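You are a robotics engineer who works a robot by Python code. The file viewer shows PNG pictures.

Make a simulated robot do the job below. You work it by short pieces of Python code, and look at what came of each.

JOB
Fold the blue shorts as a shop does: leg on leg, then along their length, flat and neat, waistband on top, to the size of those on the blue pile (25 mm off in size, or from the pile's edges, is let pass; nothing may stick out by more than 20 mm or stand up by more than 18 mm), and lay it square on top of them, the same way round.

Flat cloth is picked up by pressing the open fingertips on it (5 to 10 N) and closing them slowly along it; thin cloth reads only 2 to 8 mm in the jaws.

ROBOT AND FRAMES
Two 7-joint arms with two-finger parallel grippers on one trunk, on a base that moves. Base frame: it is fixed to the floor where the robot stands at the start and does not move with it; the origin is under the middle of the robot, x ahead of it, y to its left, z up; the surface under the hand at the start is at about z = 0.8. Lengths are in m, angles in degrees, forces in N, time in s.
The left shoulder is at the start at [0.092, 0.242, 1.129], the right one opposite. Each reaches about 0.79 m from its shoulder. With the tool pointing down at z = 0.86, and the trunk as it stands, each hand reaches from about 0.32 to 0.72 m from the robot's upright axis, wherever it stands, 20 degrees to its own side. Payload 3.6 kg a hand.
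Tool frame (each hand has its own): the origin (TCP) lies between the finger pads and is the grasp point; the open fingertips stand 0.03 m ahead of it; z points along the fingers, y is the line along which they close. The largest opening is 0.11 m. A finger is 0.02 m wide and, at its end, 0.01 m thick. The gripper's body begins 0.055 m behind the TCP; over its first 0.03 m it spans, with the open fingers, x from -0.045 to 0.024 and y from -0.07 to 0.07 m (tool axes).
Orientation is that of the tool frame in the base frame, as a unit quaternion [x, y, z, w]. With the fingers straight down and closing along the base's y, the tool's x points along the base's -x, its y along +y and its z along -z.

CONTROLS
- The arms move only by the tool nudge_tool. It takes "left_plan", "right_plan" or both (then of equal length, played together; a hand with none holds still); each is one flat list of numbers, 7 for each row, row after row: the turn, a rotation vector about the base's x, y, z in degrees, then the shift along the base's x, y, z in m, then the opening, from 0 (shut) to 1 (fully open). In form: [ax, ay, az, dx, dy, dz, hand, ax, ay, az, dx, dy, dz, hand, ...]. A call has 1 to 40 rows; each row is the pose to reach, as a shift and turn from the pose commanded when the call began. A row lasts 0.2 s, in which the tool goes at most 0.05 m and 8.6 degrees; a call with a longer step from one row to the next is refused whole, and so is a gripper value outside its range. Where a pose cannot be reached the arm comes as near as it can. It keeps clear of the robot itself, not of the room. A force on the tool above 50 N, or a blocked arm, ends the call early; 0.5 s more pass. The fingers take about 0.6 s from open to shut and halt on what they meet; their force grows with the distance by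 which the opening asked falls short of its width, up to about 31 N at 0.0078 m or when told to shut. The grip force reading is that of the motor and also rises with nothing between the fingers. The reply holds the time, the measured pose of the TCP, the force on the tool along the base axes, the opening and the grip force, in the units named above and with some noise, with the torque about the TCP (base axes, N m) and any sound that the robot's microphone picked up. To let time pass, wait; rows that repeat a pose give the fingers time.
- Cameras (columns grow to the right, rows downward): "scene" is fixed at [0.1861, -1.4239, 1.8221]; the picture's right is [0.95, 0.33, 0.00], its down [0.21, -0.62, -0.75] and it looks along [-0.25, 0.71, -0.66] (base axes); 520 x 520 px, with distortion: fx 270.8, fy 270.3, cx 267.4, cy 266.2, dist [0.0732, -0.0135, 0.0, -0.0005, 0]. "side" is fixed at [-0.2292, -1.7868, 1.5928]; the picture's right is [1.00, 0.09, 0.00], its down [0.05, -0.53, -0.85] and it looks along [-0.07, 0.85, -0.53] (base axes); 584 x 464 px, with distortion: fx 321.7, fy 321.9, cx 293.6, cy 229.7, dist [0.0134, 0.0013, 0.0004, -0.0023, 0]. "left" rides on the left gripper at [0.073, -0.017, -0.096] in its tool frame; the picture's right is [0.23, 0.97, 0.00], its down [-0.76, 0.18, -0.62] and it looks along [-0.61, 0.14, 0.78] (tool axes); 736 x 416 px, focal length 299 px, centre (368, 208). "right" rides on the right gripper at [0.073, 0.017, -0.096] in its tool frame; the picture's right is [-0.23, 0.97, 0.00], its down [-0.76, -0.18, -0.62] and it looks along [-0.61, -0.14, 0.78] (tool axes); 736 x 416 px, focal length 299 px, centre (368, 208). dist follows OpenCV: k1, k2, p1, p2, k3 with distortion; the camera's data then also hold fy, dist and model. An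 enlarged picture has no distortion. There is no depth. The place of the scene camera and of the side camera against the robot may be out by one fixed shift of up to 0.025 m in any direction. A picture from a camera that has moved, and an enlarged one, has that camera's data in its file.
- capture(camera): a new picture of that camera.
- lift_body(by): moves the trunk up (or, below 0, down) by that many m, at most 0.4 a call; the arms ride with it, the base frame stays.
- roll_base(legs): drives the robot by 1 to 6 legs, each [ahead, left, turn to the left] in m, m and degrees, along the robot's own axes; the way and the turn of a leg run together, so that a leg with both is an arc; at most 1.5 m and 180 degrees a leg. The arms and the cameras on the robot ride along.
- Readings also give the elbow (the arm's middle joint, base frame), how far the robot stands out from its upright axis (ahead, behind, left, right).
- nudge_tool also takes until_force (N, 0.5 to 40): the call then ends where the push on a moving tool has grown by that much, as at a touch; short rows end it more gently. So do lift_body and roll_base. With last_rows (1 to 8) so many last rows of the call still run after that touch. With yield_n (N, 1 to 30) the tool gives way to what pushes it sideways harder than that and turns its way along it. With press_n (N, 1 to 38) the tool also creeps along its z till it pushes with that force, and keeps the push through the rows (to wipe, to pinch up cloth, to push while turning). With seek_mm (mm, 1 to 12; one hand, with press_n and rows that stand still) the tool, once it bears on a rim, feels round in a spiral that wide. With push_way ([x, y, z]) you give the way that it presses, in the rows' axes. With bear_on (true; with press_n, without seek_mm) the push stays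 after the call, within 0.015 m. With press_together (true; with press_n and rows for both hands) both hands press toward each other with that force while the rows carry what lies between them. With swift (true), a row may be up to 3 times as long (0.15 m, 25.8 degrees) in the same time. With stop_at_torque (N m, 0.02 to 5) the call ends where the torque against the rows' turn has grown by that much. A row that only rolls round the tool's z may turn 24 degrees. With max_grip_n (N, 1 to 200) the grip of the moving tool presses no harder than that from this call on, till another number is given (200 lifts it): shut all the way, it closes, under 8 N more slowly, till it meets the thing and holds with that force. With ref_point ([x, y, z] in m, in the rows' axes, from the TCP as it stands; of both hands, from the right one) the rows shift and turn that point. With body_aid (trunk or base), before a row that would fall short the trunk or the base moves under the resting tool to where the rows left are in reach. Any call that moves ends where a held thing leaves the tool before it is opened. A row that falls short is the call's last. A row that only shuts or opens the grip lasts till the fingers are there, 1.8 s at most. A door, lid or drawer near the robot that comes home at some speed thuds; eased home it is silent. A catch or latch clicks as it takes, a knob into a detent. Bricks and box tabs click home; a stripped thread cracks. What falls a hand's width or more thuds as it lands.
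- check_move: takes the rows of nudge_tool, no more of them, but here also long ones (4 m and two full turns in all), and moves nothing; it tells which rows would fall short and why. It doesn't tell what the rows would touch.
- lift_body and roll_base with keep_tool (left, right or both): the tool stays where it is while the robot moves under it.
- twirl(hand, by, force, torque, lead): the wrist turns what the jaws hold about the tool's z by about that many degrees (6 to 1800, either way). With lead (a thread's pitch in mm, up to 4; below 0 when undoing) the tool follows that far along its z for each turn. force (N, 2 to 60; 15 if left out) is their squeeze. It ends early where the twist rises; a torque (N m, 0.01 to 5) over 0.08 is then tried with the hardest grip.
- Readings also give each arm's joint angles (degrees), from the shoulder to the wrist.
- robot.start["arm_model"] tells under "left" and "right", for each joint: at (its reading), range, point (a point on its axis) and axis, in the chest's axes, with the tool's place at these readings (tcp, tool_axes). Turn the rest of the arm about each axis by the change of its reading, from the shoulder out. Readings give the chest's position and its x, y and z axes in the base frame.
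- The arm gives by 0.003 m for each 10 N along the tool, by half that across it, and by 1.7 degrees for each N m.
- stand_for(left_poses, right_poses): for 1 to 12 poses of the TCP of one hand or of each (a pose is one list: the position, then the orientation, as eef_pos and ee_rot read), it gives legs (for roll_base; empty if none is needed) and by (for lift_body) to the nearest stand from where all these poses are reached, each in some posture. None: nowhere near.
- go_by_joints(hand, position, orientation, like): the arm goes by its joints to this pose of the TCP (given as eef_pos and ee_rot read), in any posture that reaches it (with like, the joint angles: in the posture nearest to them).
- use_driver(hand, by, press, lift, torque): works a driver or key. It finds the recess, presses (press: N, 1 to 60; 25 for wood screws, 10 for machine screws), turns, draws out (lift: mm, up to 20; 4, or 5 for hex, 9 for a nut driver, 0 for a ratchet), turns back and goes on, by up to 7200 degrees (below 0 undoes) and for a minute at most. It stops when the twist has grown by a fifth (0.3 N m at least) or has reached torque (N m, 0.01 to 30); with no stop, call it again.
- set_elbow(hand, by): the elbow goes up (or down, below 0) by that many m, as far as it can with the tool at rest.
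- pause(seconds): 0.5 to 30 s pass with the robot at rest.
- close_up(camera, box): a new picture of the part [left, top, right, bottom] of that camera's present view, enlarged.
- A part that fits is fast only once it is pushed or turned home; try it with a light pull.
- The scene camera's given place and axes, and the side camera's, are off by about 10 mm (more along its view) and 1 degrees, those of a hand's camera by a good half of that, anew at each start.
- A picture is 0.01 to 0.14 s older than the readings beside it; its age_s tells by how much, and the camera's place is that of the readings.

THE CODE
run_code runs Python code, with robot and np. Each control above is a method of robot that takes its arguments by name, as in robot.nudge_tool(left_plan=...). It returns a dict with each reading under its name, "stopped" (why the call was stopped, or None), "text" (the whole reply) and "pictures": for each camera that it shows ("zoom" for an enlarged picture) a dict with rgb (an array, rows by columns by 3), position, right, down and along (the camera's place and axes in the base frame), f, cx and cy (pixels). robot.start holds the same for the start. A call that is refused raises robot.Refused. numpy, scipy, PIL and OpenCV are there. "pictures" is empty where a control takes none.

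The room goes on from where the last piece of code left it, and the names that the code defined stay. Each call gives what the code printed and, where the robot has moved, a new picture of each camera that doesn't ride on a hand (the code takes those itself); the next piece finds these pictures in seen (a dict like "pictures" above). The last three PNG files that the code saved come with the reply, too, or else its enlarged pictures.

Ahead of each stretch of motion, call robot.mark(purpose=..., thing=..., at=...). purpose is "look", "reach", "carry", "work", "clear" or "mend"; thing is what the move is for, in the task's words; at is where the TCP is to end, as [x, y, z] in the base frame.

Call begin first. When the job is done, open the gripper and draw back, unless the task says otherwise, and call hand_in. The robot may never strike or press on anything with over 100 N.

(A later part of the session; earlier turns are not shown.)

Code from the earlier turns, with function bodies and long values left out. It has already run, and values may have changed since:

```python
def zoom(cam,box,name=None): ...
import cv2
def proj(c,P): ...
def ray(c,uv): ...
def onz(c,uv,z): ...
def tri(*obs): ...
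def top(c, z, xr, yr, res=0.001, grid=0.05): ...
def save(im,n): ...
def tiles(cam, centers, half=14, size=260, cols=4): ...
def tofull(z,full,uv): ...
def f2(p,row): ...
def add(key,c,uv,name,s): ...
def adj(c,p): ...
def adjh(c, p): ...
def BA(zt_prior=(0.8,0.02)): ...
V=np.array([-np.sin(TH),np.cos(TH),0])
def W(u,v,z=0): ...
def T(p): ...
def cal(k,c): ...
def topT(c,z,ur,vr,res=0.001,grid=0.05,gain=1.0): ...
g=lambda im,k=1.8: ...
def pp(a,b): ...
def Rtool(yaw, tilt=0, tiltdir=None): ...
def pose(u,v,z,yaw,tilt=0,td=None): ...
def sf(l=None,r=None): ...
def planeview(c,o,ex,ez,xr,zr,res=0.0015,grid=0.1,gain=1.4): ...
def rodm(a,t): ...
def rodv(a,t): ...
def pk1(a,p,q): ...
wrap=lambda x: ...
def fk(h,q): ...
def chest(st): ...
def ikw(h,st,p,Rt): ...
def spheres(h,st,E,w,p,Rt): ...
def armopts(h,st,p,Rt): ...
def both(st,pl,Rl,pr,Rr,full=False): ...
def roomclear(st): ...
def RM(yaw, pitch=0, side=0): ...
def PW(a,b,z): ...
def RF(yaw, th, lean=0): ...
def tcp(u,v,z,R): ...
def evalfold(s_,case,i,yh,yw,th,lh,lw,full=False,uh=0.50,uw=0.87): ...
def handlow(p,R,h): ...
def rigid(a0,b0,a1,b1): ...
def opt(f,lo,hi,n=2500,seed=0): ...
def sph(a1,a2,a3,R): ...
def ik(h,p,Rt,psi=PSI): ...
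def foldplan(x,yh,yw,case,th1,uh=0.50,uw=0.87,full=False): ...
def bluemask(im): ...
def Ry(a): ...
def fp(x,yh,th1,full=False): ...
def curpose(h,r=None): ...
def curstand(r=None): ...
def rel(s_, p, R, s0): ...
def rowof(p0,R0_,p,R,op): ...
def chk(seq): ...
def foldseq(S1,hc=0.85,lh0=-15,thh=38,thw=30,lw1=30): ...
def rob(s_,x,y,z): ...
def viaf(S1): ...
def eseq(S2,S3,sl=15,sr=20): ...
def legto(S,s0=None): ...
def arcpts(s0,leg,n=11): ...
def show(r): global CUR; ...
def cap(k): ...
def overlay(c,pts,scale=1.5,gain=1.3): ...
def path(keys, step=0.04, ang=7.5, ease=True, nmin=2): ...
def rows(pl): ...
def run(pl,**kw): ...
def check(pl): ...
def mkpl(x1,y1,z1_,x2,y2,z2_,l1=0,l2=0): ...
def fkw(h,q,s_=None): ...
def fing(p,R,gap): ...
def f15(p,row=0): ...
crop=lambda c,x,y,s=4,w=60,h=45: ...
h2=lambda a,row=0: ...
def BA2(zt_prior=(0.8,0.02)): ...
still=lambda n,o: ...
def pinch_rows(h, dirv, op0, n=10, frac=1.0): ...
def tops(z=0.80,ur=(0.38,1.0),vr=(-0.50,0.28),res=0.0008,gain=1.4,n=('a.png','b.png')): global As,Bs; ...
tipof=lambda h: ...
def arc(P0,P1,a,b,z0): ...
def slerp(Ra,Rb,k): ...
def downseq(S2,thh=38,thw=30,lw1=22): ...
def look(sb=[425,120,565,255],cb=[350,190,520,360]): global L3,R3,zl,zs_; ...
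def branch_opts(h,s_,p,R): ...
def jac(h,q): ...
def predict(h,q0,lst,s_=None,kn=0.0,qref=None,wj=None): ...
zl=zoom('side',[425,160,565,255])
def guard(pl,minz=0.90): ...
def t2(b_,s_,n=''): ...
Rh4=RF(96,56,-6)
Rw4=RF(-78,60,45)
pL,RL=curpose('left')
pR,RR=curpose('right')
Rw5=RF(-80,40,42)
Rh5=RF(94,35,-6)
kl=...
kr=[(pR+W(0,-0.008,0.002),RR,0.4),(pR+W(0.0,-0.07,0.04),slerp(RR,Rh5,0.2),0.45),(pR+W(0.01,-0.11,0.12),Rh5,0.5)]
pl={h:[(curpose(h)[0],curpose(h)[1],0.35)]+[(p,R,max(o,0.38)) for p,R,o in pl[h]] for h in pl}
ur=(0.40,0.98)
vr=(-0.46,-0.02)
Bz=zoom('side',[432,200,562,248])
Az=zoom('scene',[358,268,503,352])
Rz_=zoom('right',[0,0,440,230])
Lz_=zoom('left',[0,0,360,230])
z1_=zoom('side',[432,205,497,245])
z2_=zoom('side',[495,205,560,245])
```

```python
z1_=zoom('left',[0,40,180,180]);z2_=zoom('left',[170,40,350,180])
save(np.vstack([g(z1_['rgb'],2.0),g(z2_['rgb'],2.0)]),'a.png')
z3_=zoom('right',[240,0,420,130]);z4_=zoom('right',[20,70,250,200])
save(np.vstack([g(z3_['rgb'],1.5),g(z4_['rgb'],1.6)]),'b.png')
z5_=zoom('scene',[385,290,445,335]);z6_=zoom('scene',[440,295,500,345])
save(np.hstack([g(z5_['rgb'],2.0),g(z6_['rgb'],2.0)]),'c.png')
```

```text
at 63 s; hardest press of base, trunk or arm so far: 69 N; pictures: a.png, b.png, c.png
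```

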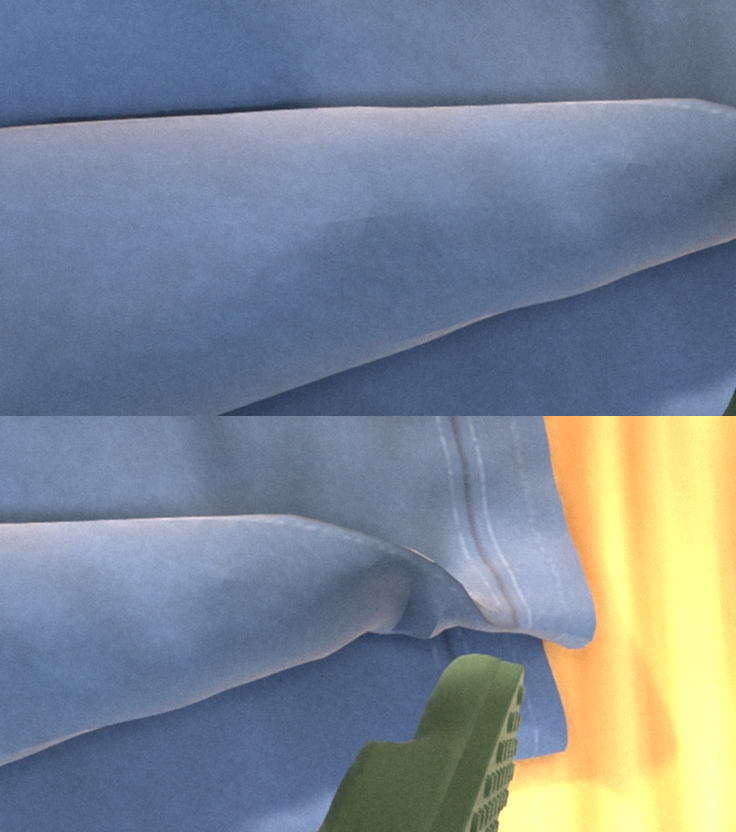

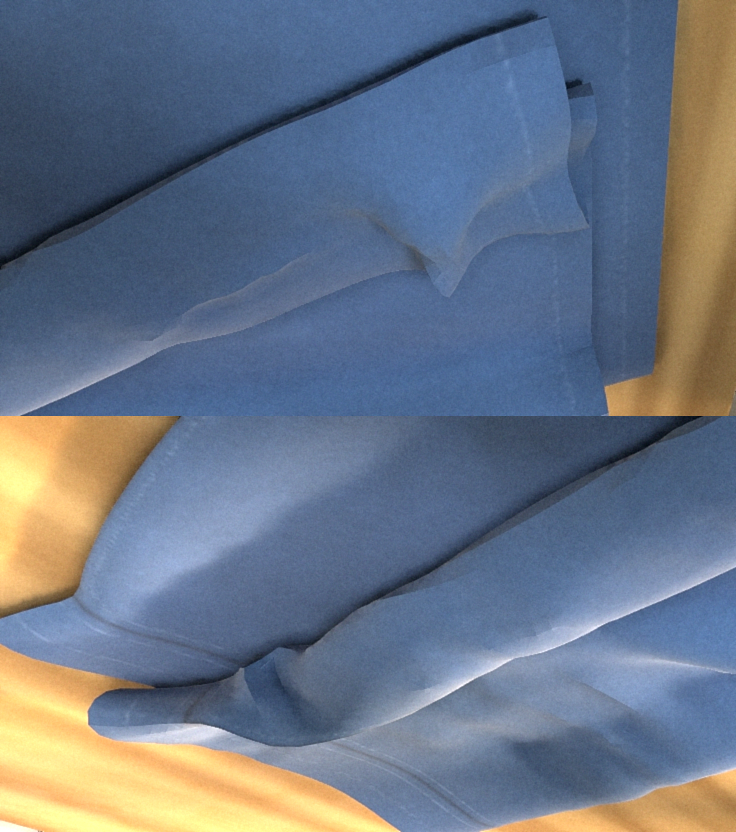

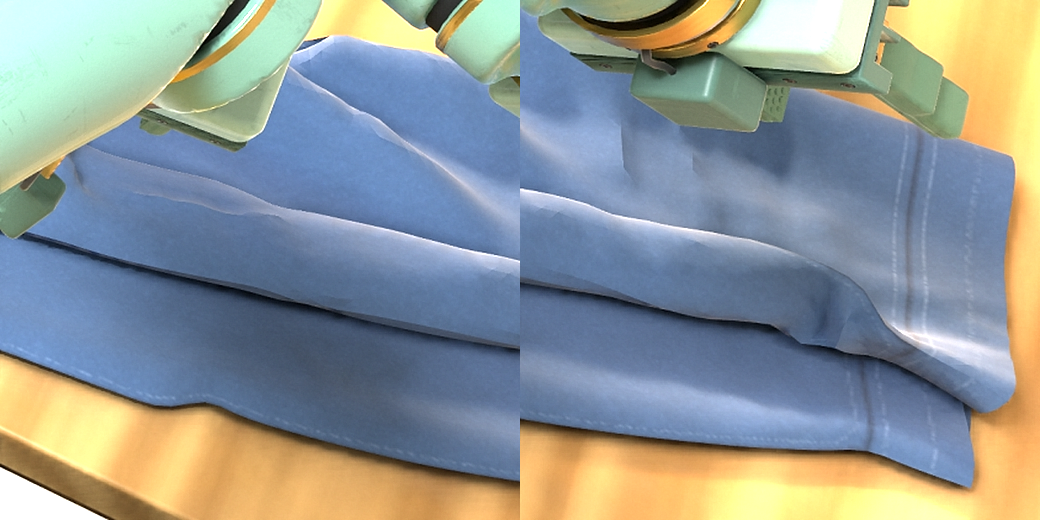

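```python
pk,e=tri((cal('right',z3_),(450,295)),(cal('side',zl),(135,275)));print('peak',T(pk),e)
pk2,e=tri((cal('right',z3_),(588,227)),(cal('side',zl),(87,277)));print('hem corner',T(pk2),e)
Ra=RF(12,0);Rb=RF(0,0)
kl=[(tcp(0.79,-0.215,0.885,Ra),Ra,0.5)];kr=[(tcp(0.535,-0.262,0.885,Rb),Rb,0.5)]
pl=path({'left':kl,'right':kr},step=0.035);guard(pl);check(pl)
Ra1=RF(16,32,22);Rb1=RF(6,40,-5)
pl2={'left':pl['left']+[(tcp(0.79,-0.22,0.81,Ra),Ra,0.5),(tcp(0.79,-0.27,0.88,slerp(Ra,Ra1,.5)),slerp(Ra,Ra1,.5),0),(tcp(0.79,-0.32,0.82,Ra1),Ra1,0)],
     'right':pl['right']+[(tcp(0.535,-0.27,0.81,Rb),Rb,0.5),(tcp(0.535,-0.32,0.89,slerp(Rb,Rb1,.5)),slerp(Rb,Rb1,.5),0),(tcp(0.535,-0.385,0.82,Rb1),Rb1,0)]}
guard(pl2);check(pl2)
```

```text
peak [ 0.5309 -0.2443  0.8188] [0.003492283043144573, 0.0034922830431443506]
hem corner [ 0.4792 -0.2667  0.8189] [0.00412978609793962, 0.0041297860979394125]
   left elbow lowest [0.611 0.013 1.107] end [0.611 0.013 1.107] q [  93.   17.  -84.   72.  117. -110.  105.] margin 16.0 j 6 hand low 0.967 err 0.0
   right elbow lowest [ 0.428 -0.79   1.161] end [ 0.578 -0.52   1.23 ] q [ 119.    2. -112.  116.  118.  -75.  127.] margin 4.0 j 4 hand low 0.97 err 0.0
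17 rows: every row is in reach
   left elbow lowest [ 0.604 -0.001  1.064] end [ 0.566 -0.189  1.074] q [  87.  -21. -105.   39.   94. -114.  117.] margin 2.0 j 2 hand low 0.846 err 0.0
   right elbow lowest [ 0.453 -0.77   1.105] end [ 0.453 -0.77   1.105] q [  92.   56. -114.  127.  104.  -40.   57.] margin 4.0 j 4 hand low 0.84 err 0.0
20 rows: every row is in reach
at 63 s; hardest press of base, trunk or arm so far: 69 N; pictures: scene, side
```

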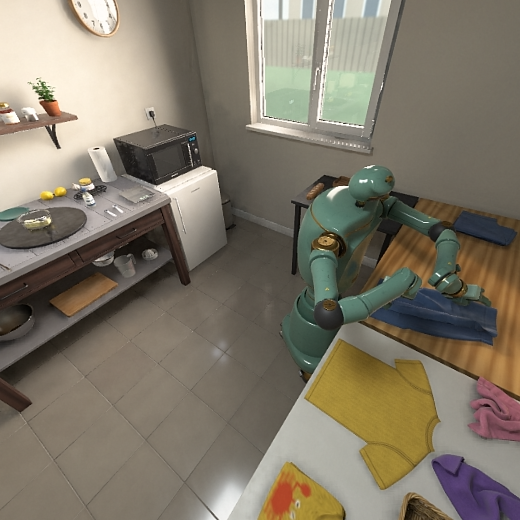

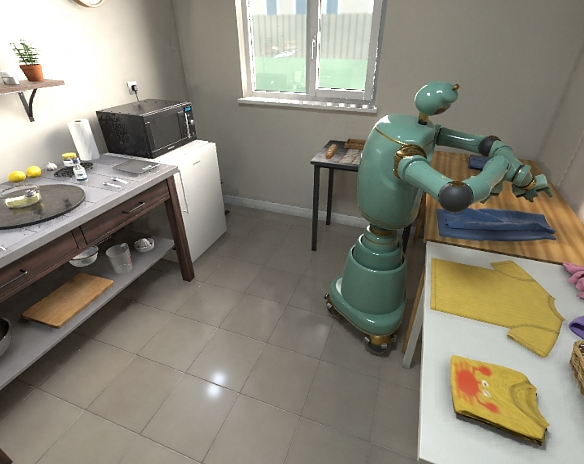

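```python
kl=[(tcp(0.79,-0.215,0.875,Ra),Ra,0.5)];kr=[(W(0.555,-0.35,0.97),slerp(curpose('right')[1],Rb,0.45),0.5),(tcp(0.535,-0.262,0.875,Rb),Rb,0.5)]
kl=[((curpose('left')[0]+kl[0][0])/2,slerp(curpose('left')[1],Ra,0.45),0.5)]+kl
pl=path({'left':kl,'right':kr},step=0.035);guard(pl)
if 'every' in check(pl):
    robot.mark(purpose='mend',thing='the turned-back side seam of the blue shorts',at=list(map(float,tcp(0.535,-0.262,0.81,Rb))))
    run(pl)
    L4=cap('left');R4=cap('right')
    save(np.vstack([overlay(cal('left',L4),fing(W(0.79,-0.215,0.812),Ra,0.055),gain=1.6)[:450],overlay(cal('right',R4),fing(W(0.535,-0.262,0.812),Rb,0.055),gain=1.5)[:450]]),'a.png')
    save(np.hstack([topT(cal('left',L4),0.815,ur,vr,0.0008,gain=1.7),topT(cal('right',R4),0.815,ur,vr,0.0008,gain=1.5)]),'b.png')
```

```text
left elbow lowest [0.61  0.012 1.099] end [0.61  0.012 1.099] q [  92.   17.  -84.   72.  115. -110.  105.] margin 16.0 j 6 hand low 0.959 err 0.0
   right elbow lowest [ 0.43  -0.789  1.161] end [ 0.579 -0.517  1.224] q [ 117.    2. -113.  116.  116.  -74.  127.] margin 8.0 j 4 hand low 0.96 err 0.0
17 rows: every row is in reach
t 66.8 stopped None stand [ 0.198 -0.27  -3.5    0.02 ]
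  left tcp [ 0.7905 -0.2145  0.905 ] tip [ 0.7904 -0.2143  0.875 ] z [-0.01  0.01 -1.  ] y [-0.21  0.98  0.01] F [-0.2, 0.0, -0.1] gap 0.0556 grip 0.1 q [  91   16  -84   68  116 -109  102]
  right tcp [ 0.5354 -0.2612  0.9049] tip [ 0.5356 -0.2611  0.8749] z [ 0.01  0.   -1.  ] y [-0.  1.  0.] F [0.6, 0.0, -0.5] gap 0.0546 grip 0.1 q [ 118    1 -115  114  117  -72  124]
at 67 s; hardest press of base, trunk or arm so far: 69 N; pictures: scene, side, a.png, b.png
```

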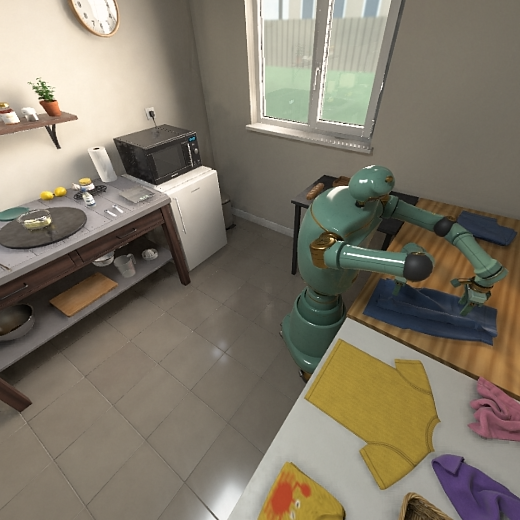

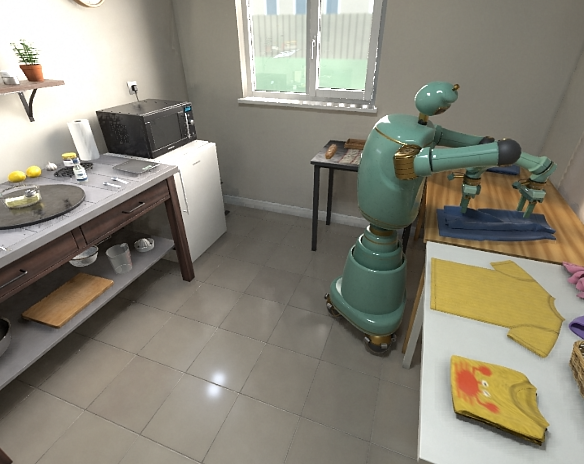

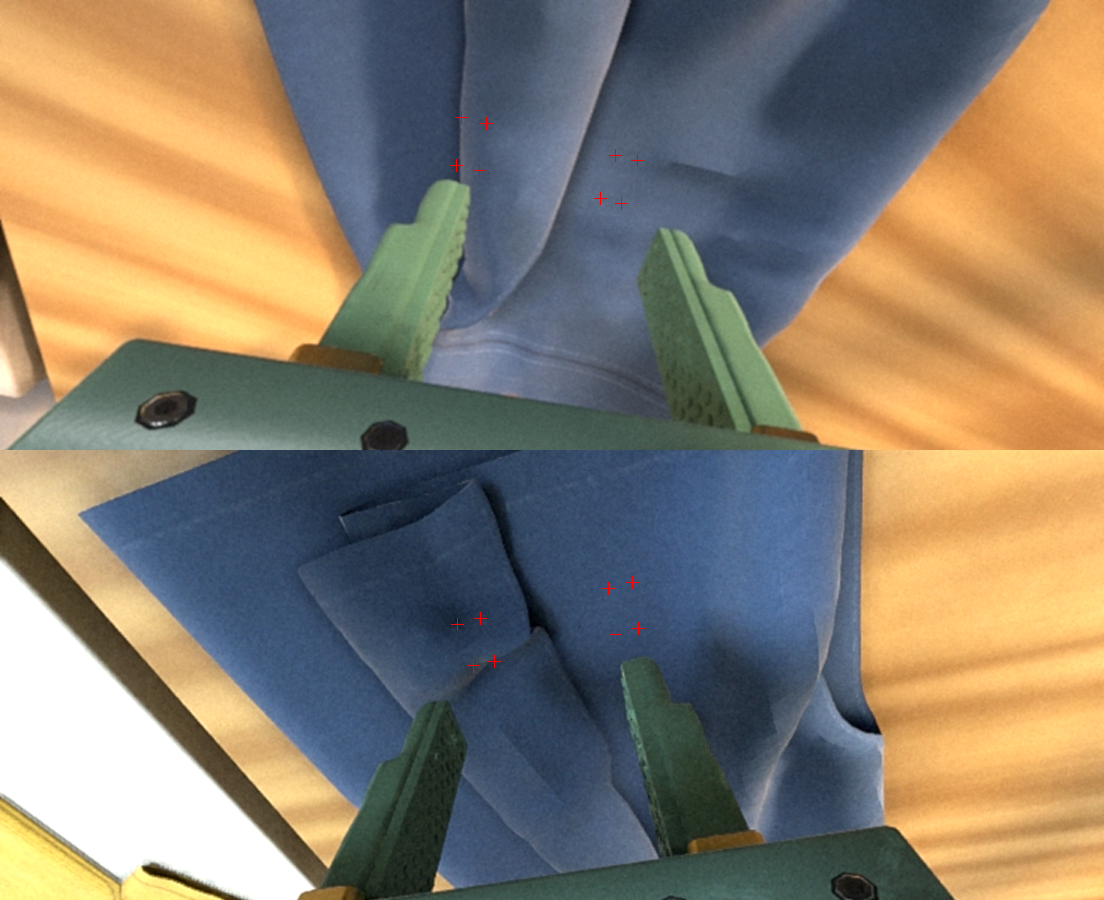

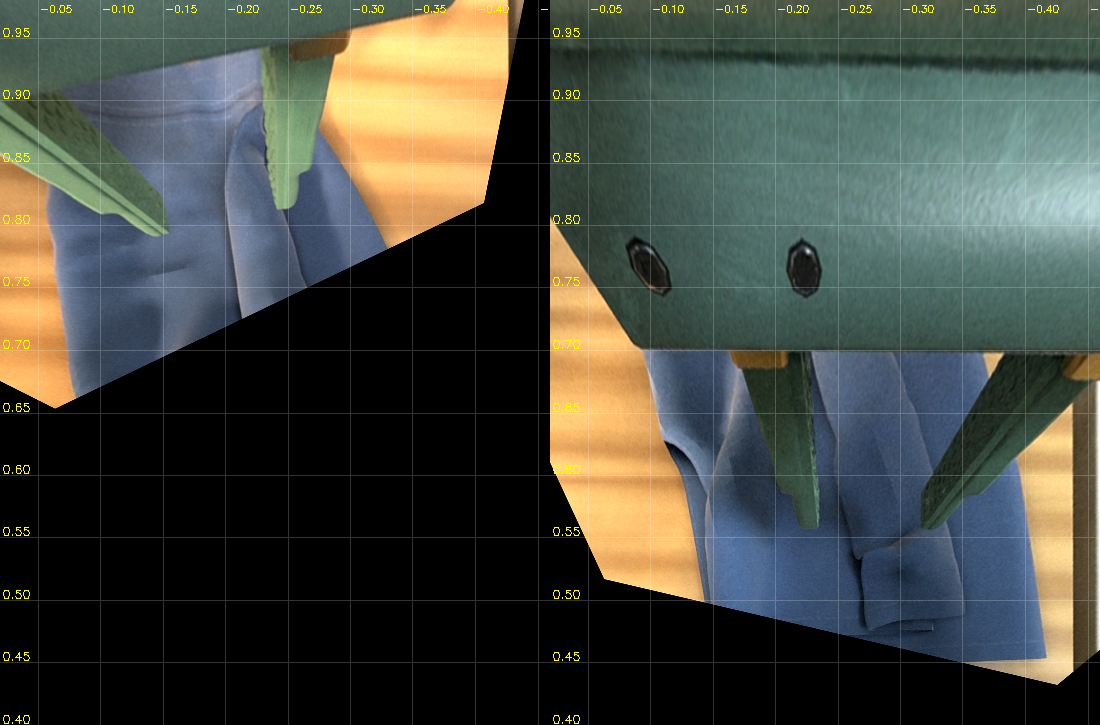

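```python
robot.mark(purpose='mend',thing='the turned-back side seam of the blue shorts',at=list(map(float,tcp(0.503,-0.262,0.813,Rb))))
Ra=RF(8,0)
pl=path({'left':[(tcp(0.79,-0.204,0.84,Ra),Ra,0.5),(tcp(0.79,-0.204,0.816,Ra),Ra,0.5)],'right':[(tcp(0.505,-0.262,0.845,Rb),Rb,0.5),(tcp(0.503,-0.262,0.819,Rb),Rb,0.5)]},step=0.022);guard(pl)
if 'every' in check(pl):
    run(pl)
    r=robot.nudge_tool(left_plan=still(4,0.5),right_plan=still(4,0.5),press_n=2.5,push_way=[0,0,-1]);show(r)
    look([425,180,565,255],[350,245,520,370])
```

```text
left elbow lowest [0.603 0.014 1.067] end [0.603 0.014 1.067] q [  85.   18.  -84.   69.  107. -103.   95.] margin 41.0 j 2 hand low 0.901 err 0.0
   right elbow lowest [ 0.584 -0.492  1.195] end [ 0.584 -0.492  1.195] q [ 113.   -3. -120.  118.  104.  -68.  135.] margin 20.0 j 2 hand low 0.904 err 0.0
5 rows: every row is in reach
t 68.3 stopped None stand [ 0.198 -0.27  -3.5    0.02 ]
  left tcp [ 0.7899 -0.2042  0.8457] tip [ 0.7899 -0.2042  0.8157] z [ 0.  0. -1.] y [-0.13  0.99  0.  ] F [0.0, -0.1, 0.3] gap 0.0556 grip 0.0 q [  84   16  -84   66  107 -103   93]
  right tcp [ 0.5025 -0.2625  0.8486] tip [ 0.5023 -0.2624  0.8186] z [-0.01  0.   -1.  ] y [-0.  1.  0.] F [0.3, 0.4, 0.0] gap 0.0546 grip 0.1 q [ 112   -3 -120  116  105  -67  132]
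t 69.7 stopped None stand [ 0.198 -0.27  -3.5    0.02 ]
  left tcp [ 0.79   -0.2036  0.8422] tip [ 0.79   -0.2036  0.8122] z [ 0.  0. -1.] y [-0.13  0.99  0.  ] F [-0.2, 0.0, 0.5] gap 0.0556 grip 0.1 q [  84   16  -84   66  107 -102   92]
  right tcp [ 0.5026 -0.2618  0.8457] tip [ 0.5024 -0.2618  0.8157] z [-0.01  0.   -1.  ] y [-0.  1.  0.] F [0.5, 0.1, 0.0] gap 0.0546 grip 0.0 q [ 111   -3 -121  116  105  -67  132]
at 70 s; hardest press of base, trunk or arm so far: 69 N; pictures: scene, side, a.png, b.png, c.png
```

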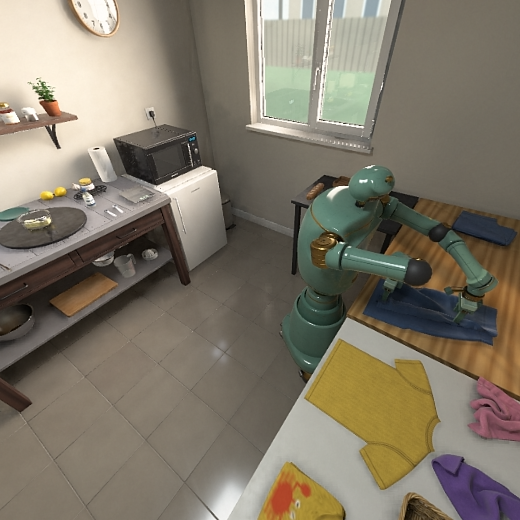

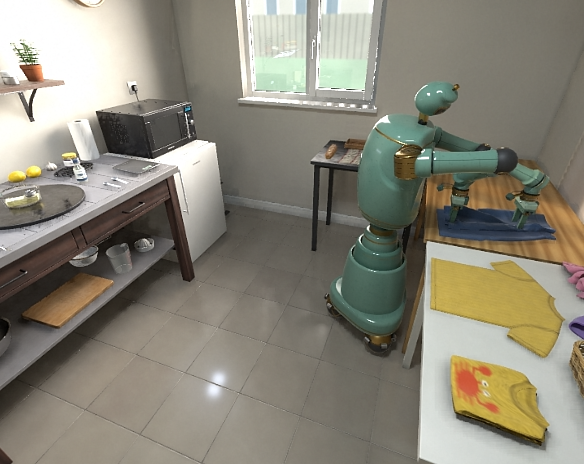

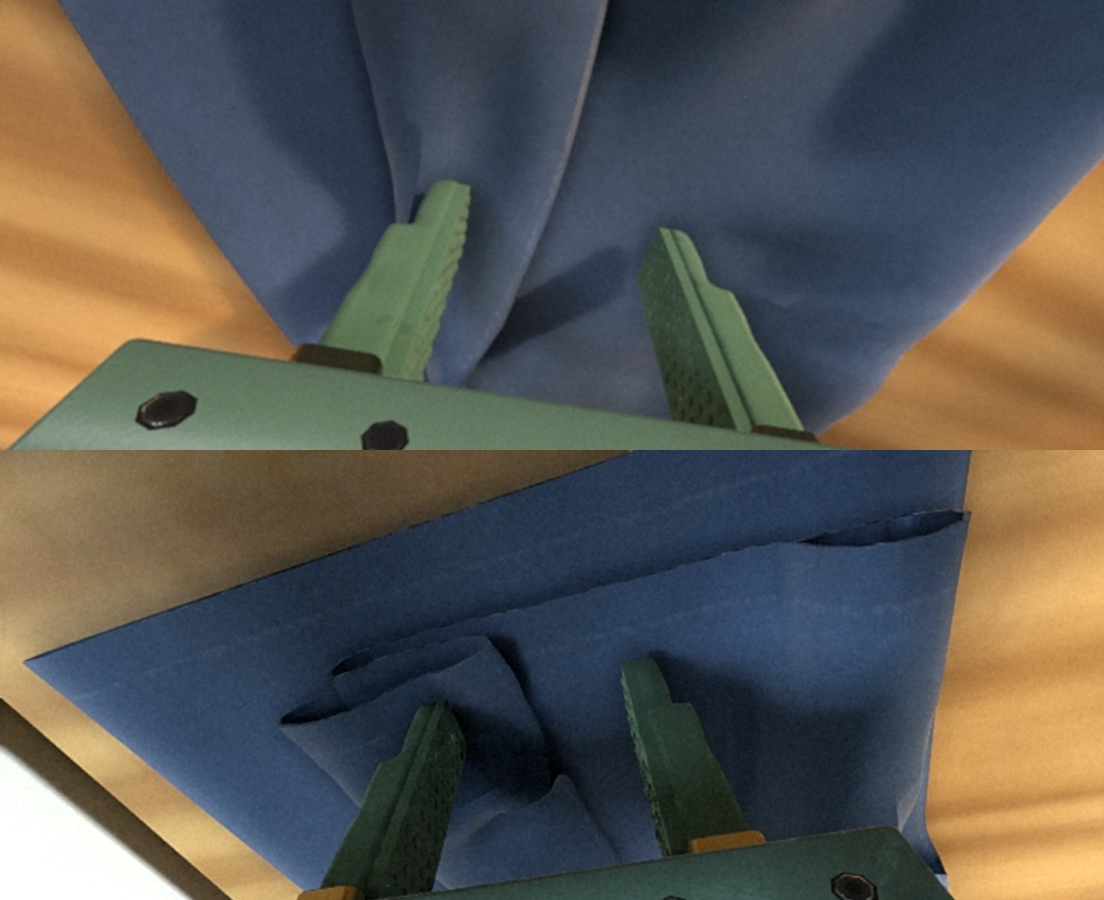

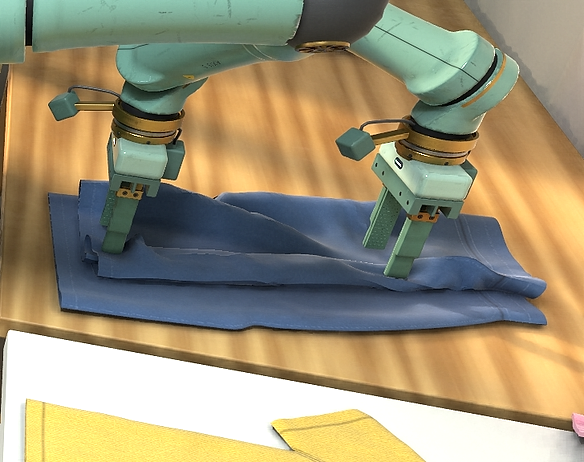

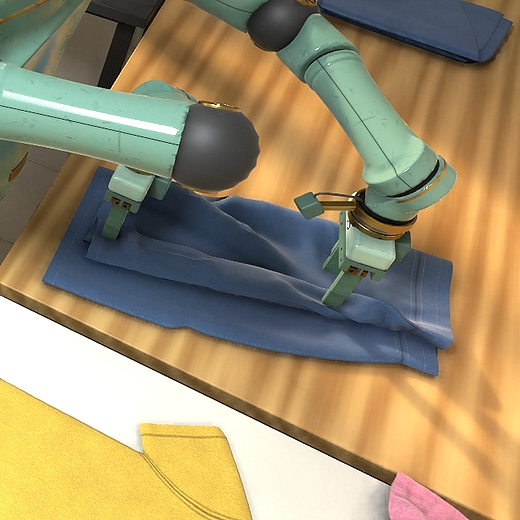

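```python
robot.mark(purpose='mend',thing='grip the side seam of the blue shorts',at=list(map(float,curpose('right')[0]-0.024*V)))
r=robot.nudge_tool(left_plan=[0,0,0,0,0,-0.004,0.5]*2,right_plan=[0,0,0,0,0,-0.004,0.5]*2);show(r)
```

```text
t 70.3 stopped None stand [ 0.198 -0.27  -3.5    0.02 ]
  left tcp [ 0.7902 -0.2043  0.8387] tip [ 0.7902 -0.2044  0.8087] z [ 0. -0. -1.] y [-0.13  0.99 -0.  ] F [-0.7, 0.2, 2.1] gap 0.0556 grip 0.0 q [  84   16  -84   65  106 -102   92]
  right tcp [ 0.5027 -0.2627  0.8415] tip [ 0.5025 -0.2627  0.8115] z [-0.01  0.   -1.  ] y [-0.  1.  0.] F [0.8, 0.1, 0.5] gap 0.0546 grip 0.1 q [ 111   -3 -121  116  104  -67  132]
at 70 s; hardest press of base, trunk or arm so far: 69 N; pictures: scene, side
```

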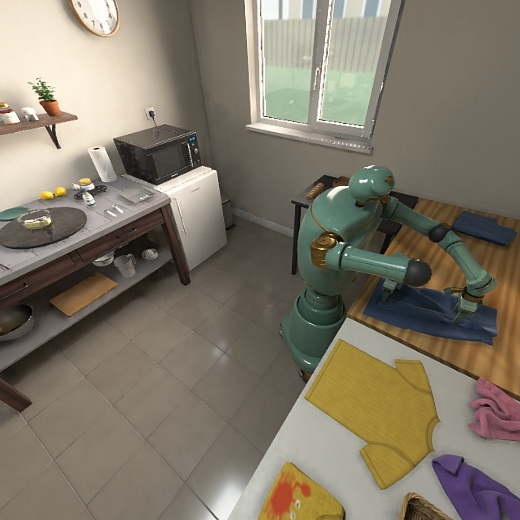

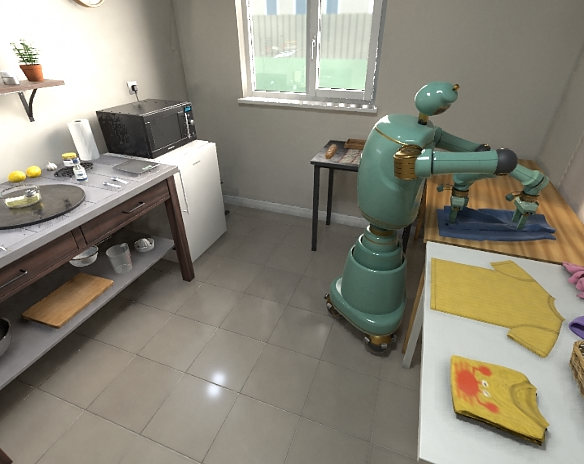

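```python
def close_rows(h,dirv,op0,n=7,dz=0,end=0.005):
    rws=[]
    for k in np.linspace(0,1,n+1)[1:]:
        o=op0*(1-k);d=np.asarray(dirv)*min((op0-o)*0.11,op0*0.11-end)/2
        rws+=[0,0,0,float(d[0]),float(d[1]),float(dz),float(o)]
    return rws+rws[-7:]*2
r=robot.nudge_tool(left_plan=close_rows('left',-curpose('left')[1][:,1],0.5),right_plan=close_rows('right',-curpose('right')[1][:,1],0.5,dz=-0.001));show(r)
OPEN={'left':0.,'right':0.}
look([425,180,565,255],[350,245,520,370])
```

```text
t 72.2 stopped None stand [ 0.198 -0.27  -3.5    0.02 ]
  left tcp [ 0.7929 -0.2283  0.8383] tip [ 0.793  -0.2282  0.8083] z [ 0.  0. -1.] y [-0.13  0.99  0.  ] F [-0.2, 0.8, 0.4] gap 0.0024 grip 30.9 q [  84   12  -84   61  106 -102   92]
  right tcp [ 0.503  -0.2869  0.8413] tip [ 0.5027 -0.2868  0.8113] z [-0.01  0.   -1.  ] y [-0.  1.  0.] F [1.3, 0.9, 1.9] gap 0.0018 grip 19.6 q [ 111    1 -123  120  102  -66  132]
at 72 s; hardest press of base, trunk or arm so far: 69 N; pictures: scene, side, a.png, b.png, c.png
```

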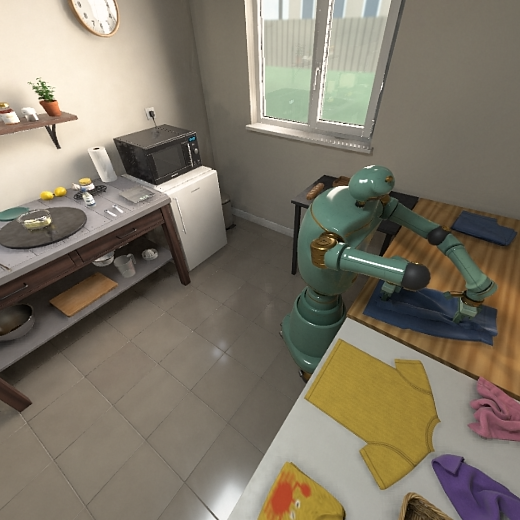

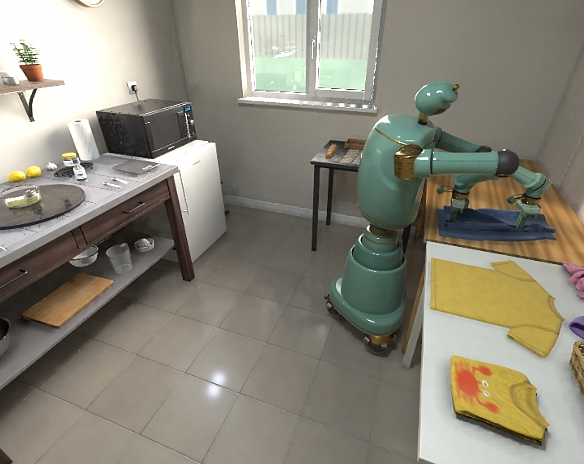

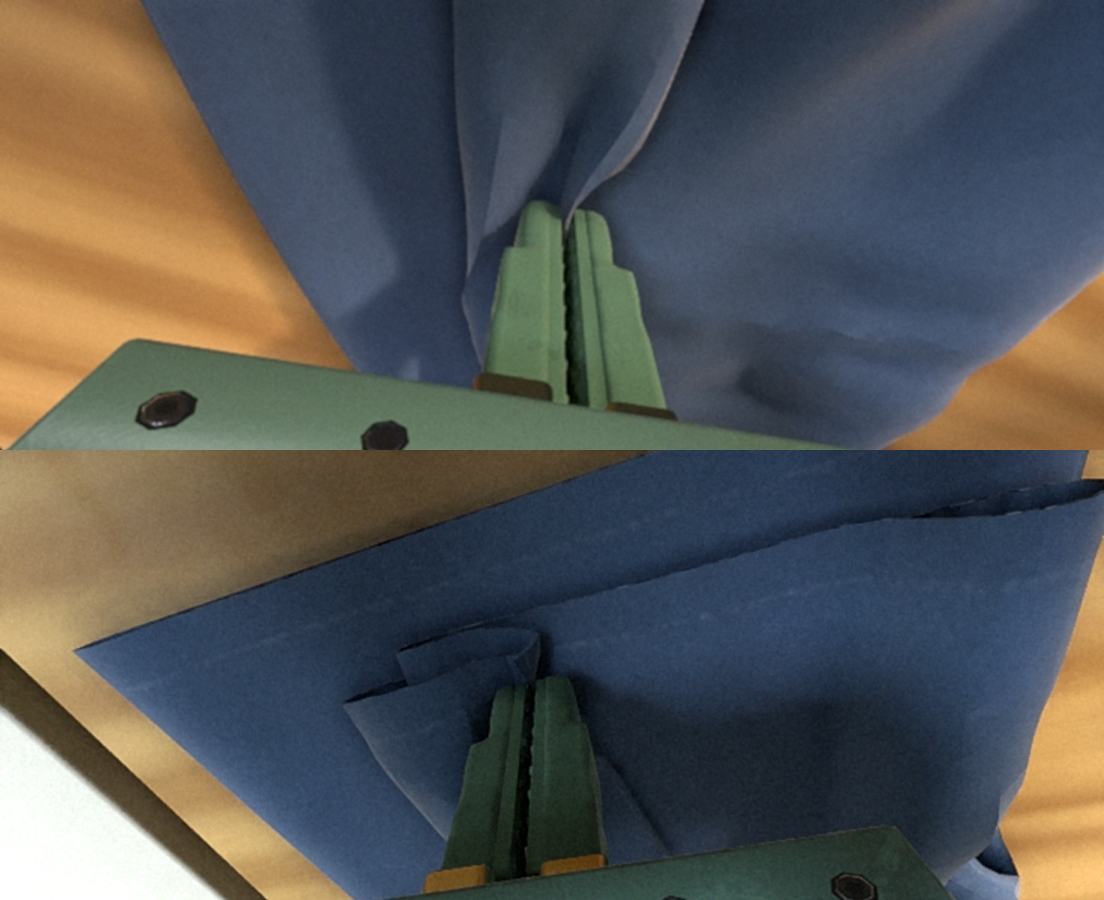

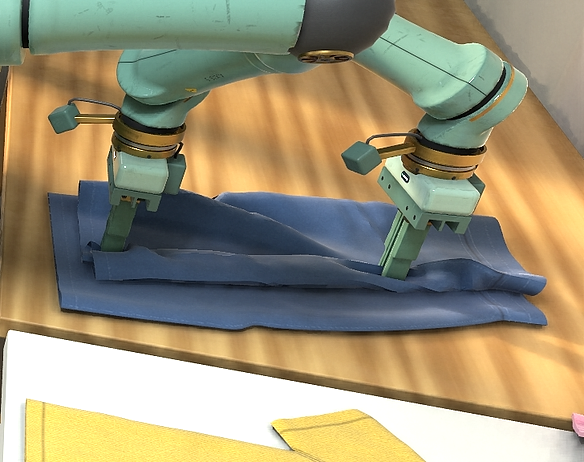

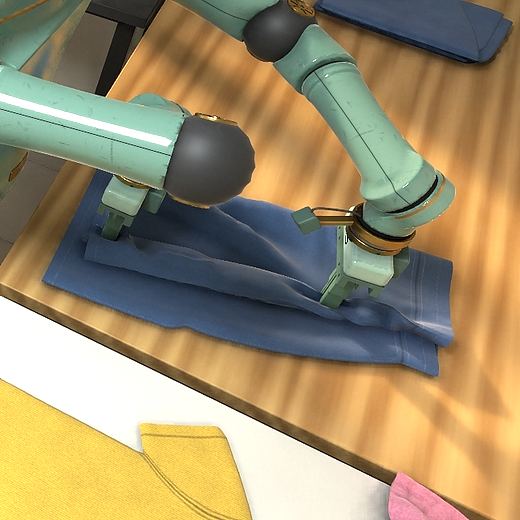

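```python
Ra=curpose('left')[1];Rb=curpose('right')[1]
Ra1=RF(14,24,20);Rb1=RF(6,38,-5)
kl=[];kr=[]
for k,l_,r_ in[(0.15,(0.792,-0.238,0.838),(0.500,-0.298,0.848)),(0.55,(0.791,-0.26,0.868),(0.490,-0.333,0.885)),(1,(0.79,-0.293,0.852),(0.483,-0.374,0.862))]:
    A_=slerp(Ra,Ra1,k);B_=slerp(Rb,Rb1,k);kl.append((tcp(*l_,A_),A_,0));kr.append((tcp(*r_,B_),B_,0))
pl=path({'left':kl,'right':kr},step=0.018,ang=5);guard(pl)
if 'every' in check(pl):
    robot.mark(purpose='mend',thing='roll out the side seam of the blue shorts',at=list(map(float,kr[-1][0])))
    run(pl);look([425,180,565,255],[350,245,520,370])
```

```text
left elbow lowest [ 0.606 -0.012  1.068] end [ 0.603 -0.117  1.1  ] q [  93.   -7. -100.   61.  100. -116.  123.] margin 16.0 j 2 hand low 0.893 err 0.0
   right elbow lowest [ 0.453 -0.774  1.14 ] end [ 0.453 -0.774  1.14 ] q [ 104.   56. -122.  141.   91.  -40.   79.] margin 1.0 j 4 hand low 0.885 err 0.0
10 rows: every row is in reach
t 74.8 stopped None stand [ 0.198 -0.27  -3.5    0.02 ]
  left tcp [ 0.7801 -0.3049  0.8776] tip [ 0.7904 -0.2936  0.8518] z [ 0.35  0.38 -0.86] y [-0.22  0.92  0.31] F [-0.1, 0.0, -0.6] gap 0.0024 grip 31.0 q [  92   -7  -99   59   98 -115  120]
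  right tcp [ 0.4851 -0.393   0.8848] tip [ 0.4826 -0.3747  0.8611] z [-0.08  0.61 -0.79] y [-0.1   0.78  0.61] F [1.7, 0.1, -1.3] gap 0.0018 grip 19.4 q [ 102   56 -121  140   93  -40   77]
at 75 s; hardest press of base, trunk or arm so far: 69 N; pictures: scene, side, a.png, b.png, c.png
```

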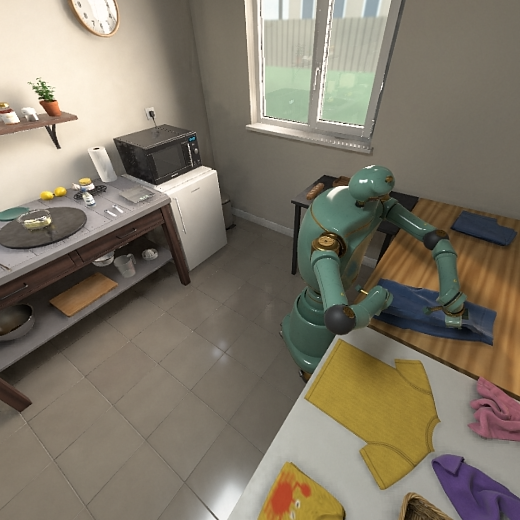

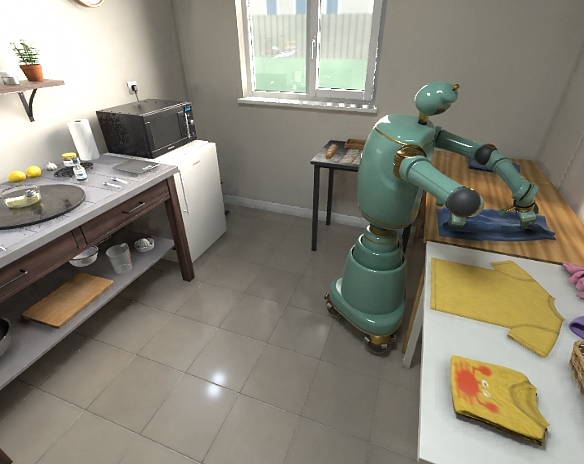

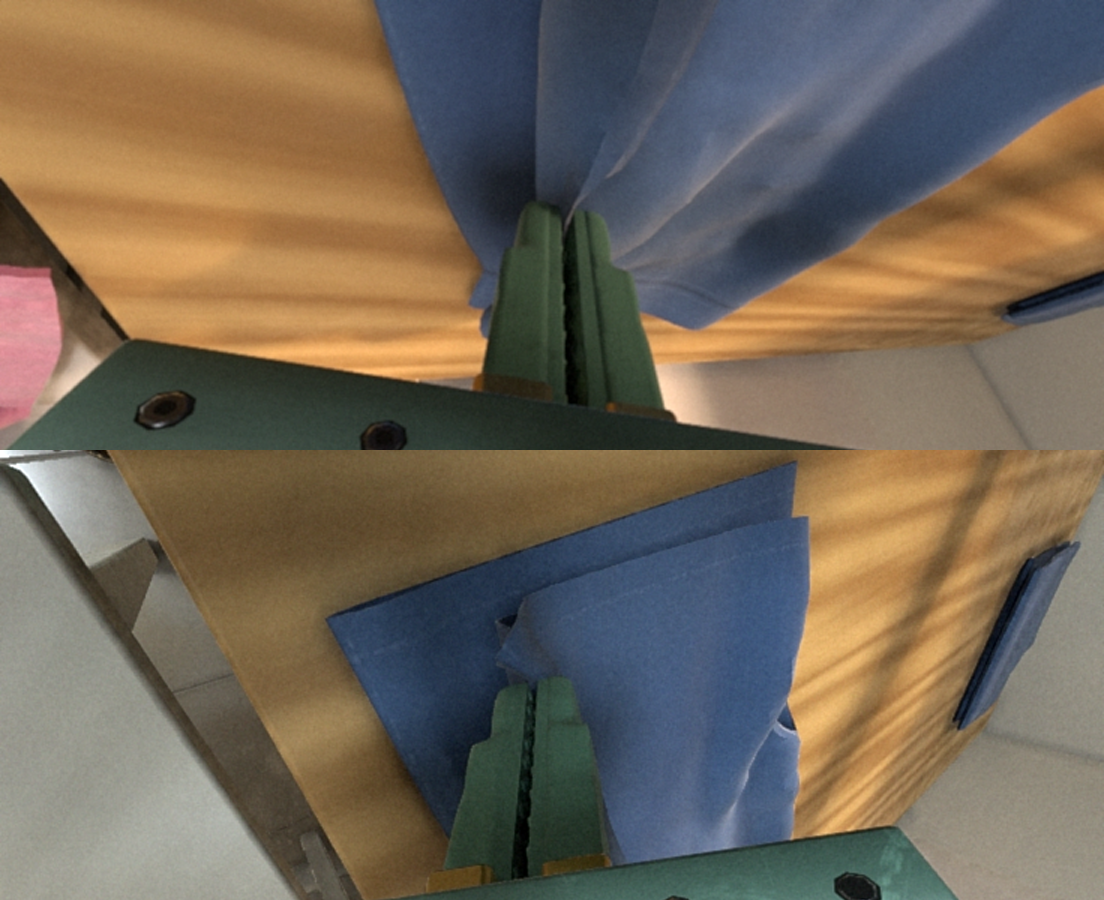

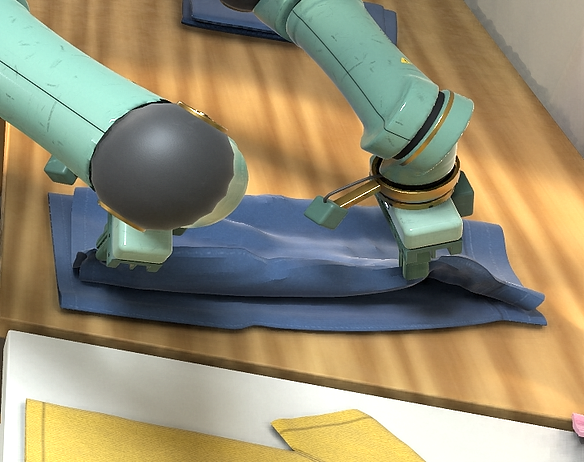

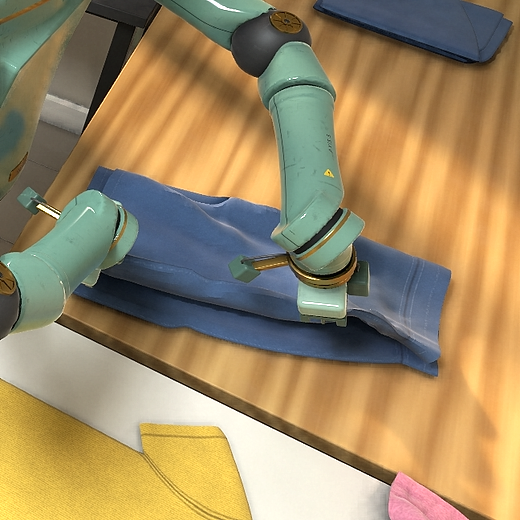

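```python
z5_=zoom('scene',[385,285,465,340]);z6_=zoom('side',[440,205,535,242]);z7_=zoom('left',[280,0,560,160]);z8_=zoom('right',[200,0,560,300])
save(g(z5_['rgb'],2.0),'a.png');save(cv2.resize(g(z6_['rgb'],1.7)[80:400],None,fx=1.7,fy=1.7,interpolation=cv2.INTER_CUBIC),'b.png');save(np.vstack([g(z7_['rgb'],1.9),g(z8_['rgb'],1.5)]),'c.png')
```

```text
at 75 s; hardest press of base, trunk or arm so far: 69 N; pictures: a.png, b.png, c.png
```

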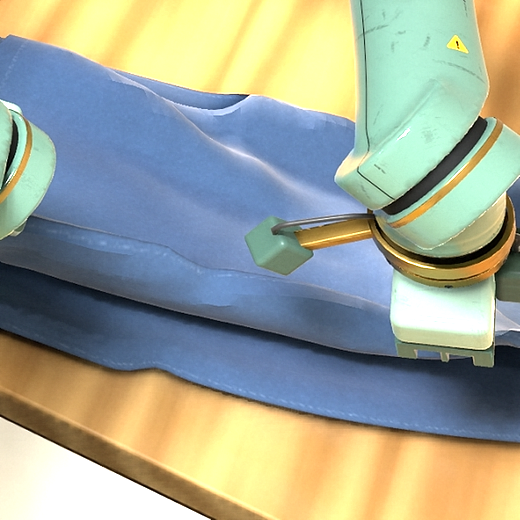

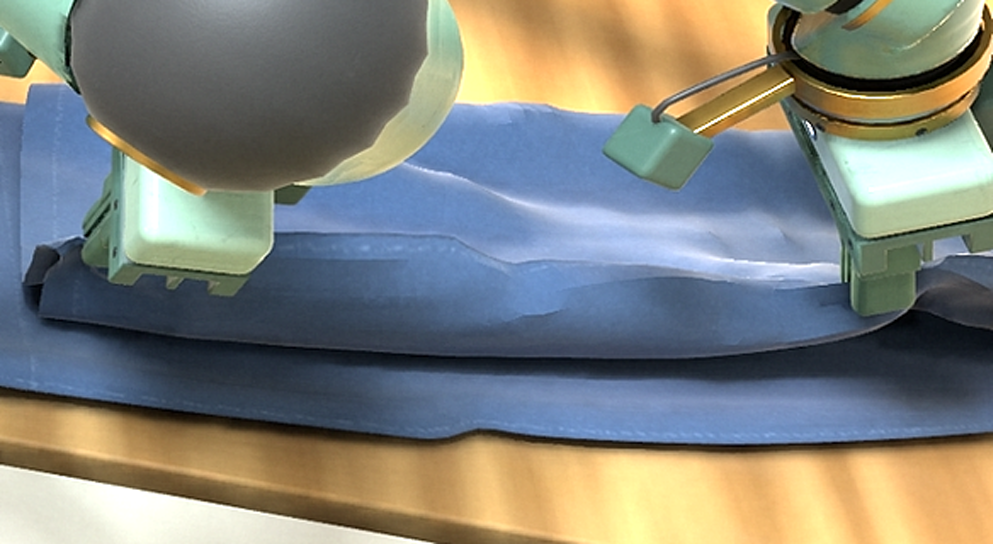

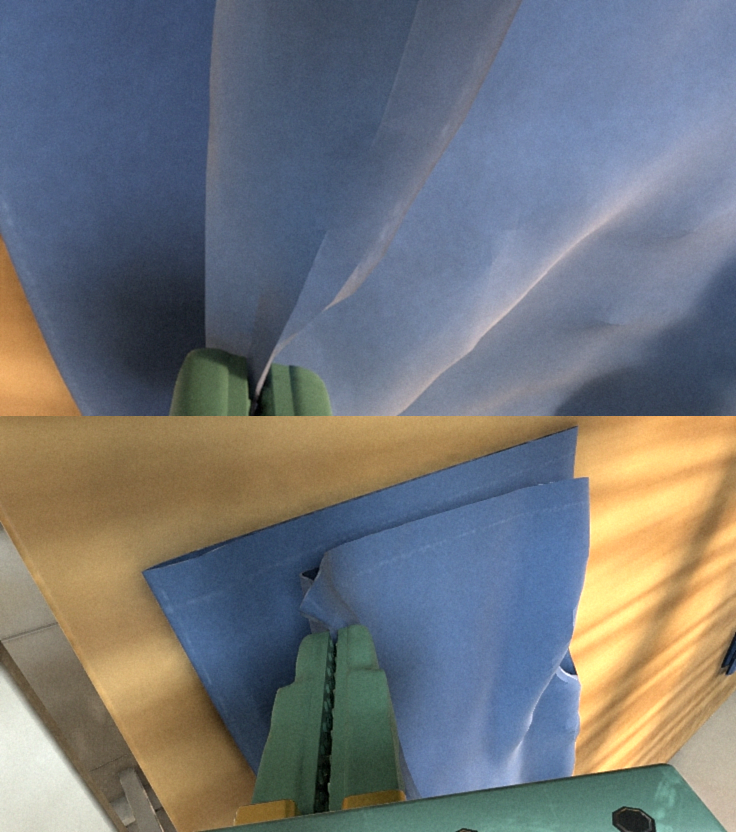

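```python
Ra2=RF(14,28,22);Rb2=RF(6,42,-5)
kl=[(tcp(0.79,-0.314,0.814,Ra2),Ra2,0)];kr=[(tcp(0.480,-0.394,0.817,Rb2),Rb2,0)]
pl=path({'left':kl,'right':kr},step=0.012,ang=5);guard(pl)
if 'every' in check(pl):
    robot.mark(purpose='mend',thing='lay the side seam of the blue shorts on the lower one',at=list(map(float,kr[-1][0])))
    run(pl);look([425,180,565,255],[350,245,520,370])
```

```text
left elbow lowest [ 0.58  -0.162  1.073] end [ 0.58  -0.162  1.073] q [  88.  -16. -103.   48.   93. -113.  118.] margin 7.0 j 2 hand low 0.847 err 0.0
   right elbow lowest [ 0.427 -0.788  1.112] end [ 0.427 -0.788  1.112] q [  94.   61. -124.  135.   92.  -32.   60.] margin 3.0 j 4 hand low 0.833 err 0.0
6 rows: every row is in reach
t 76.6 stopped None stand [ 0.198 -0.27  -3.5    0.02 ]
  left tcp [ 0.7784 -0.3274  0.8388] tip [ 0.7896 -0.3142  0.8143] z [ 0.37  0.44 -0.82] y [-0.22  0.9   0.38] F [0.2, 0.0, 0.7] gap 0.0024 grip 31.2 q [  86  -17 -102   43   91 -111  114]
  right tcp [ 0.4827 -0.4138  0.8394] tip [ 0.4802 -0.3937  0.8172] z [-0.09  0.67 -0.74] y [-0.11  0.73  0.67] F [1.2, -0.1, 0.1] gap 0.0018 grip 19.6 q [  93   60 -123  134   95  -32   57]
at 77 s; hardest press of base, trunk or arm so far: 69 N; pictures: scene, side, a.png, b.png, c.png
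```

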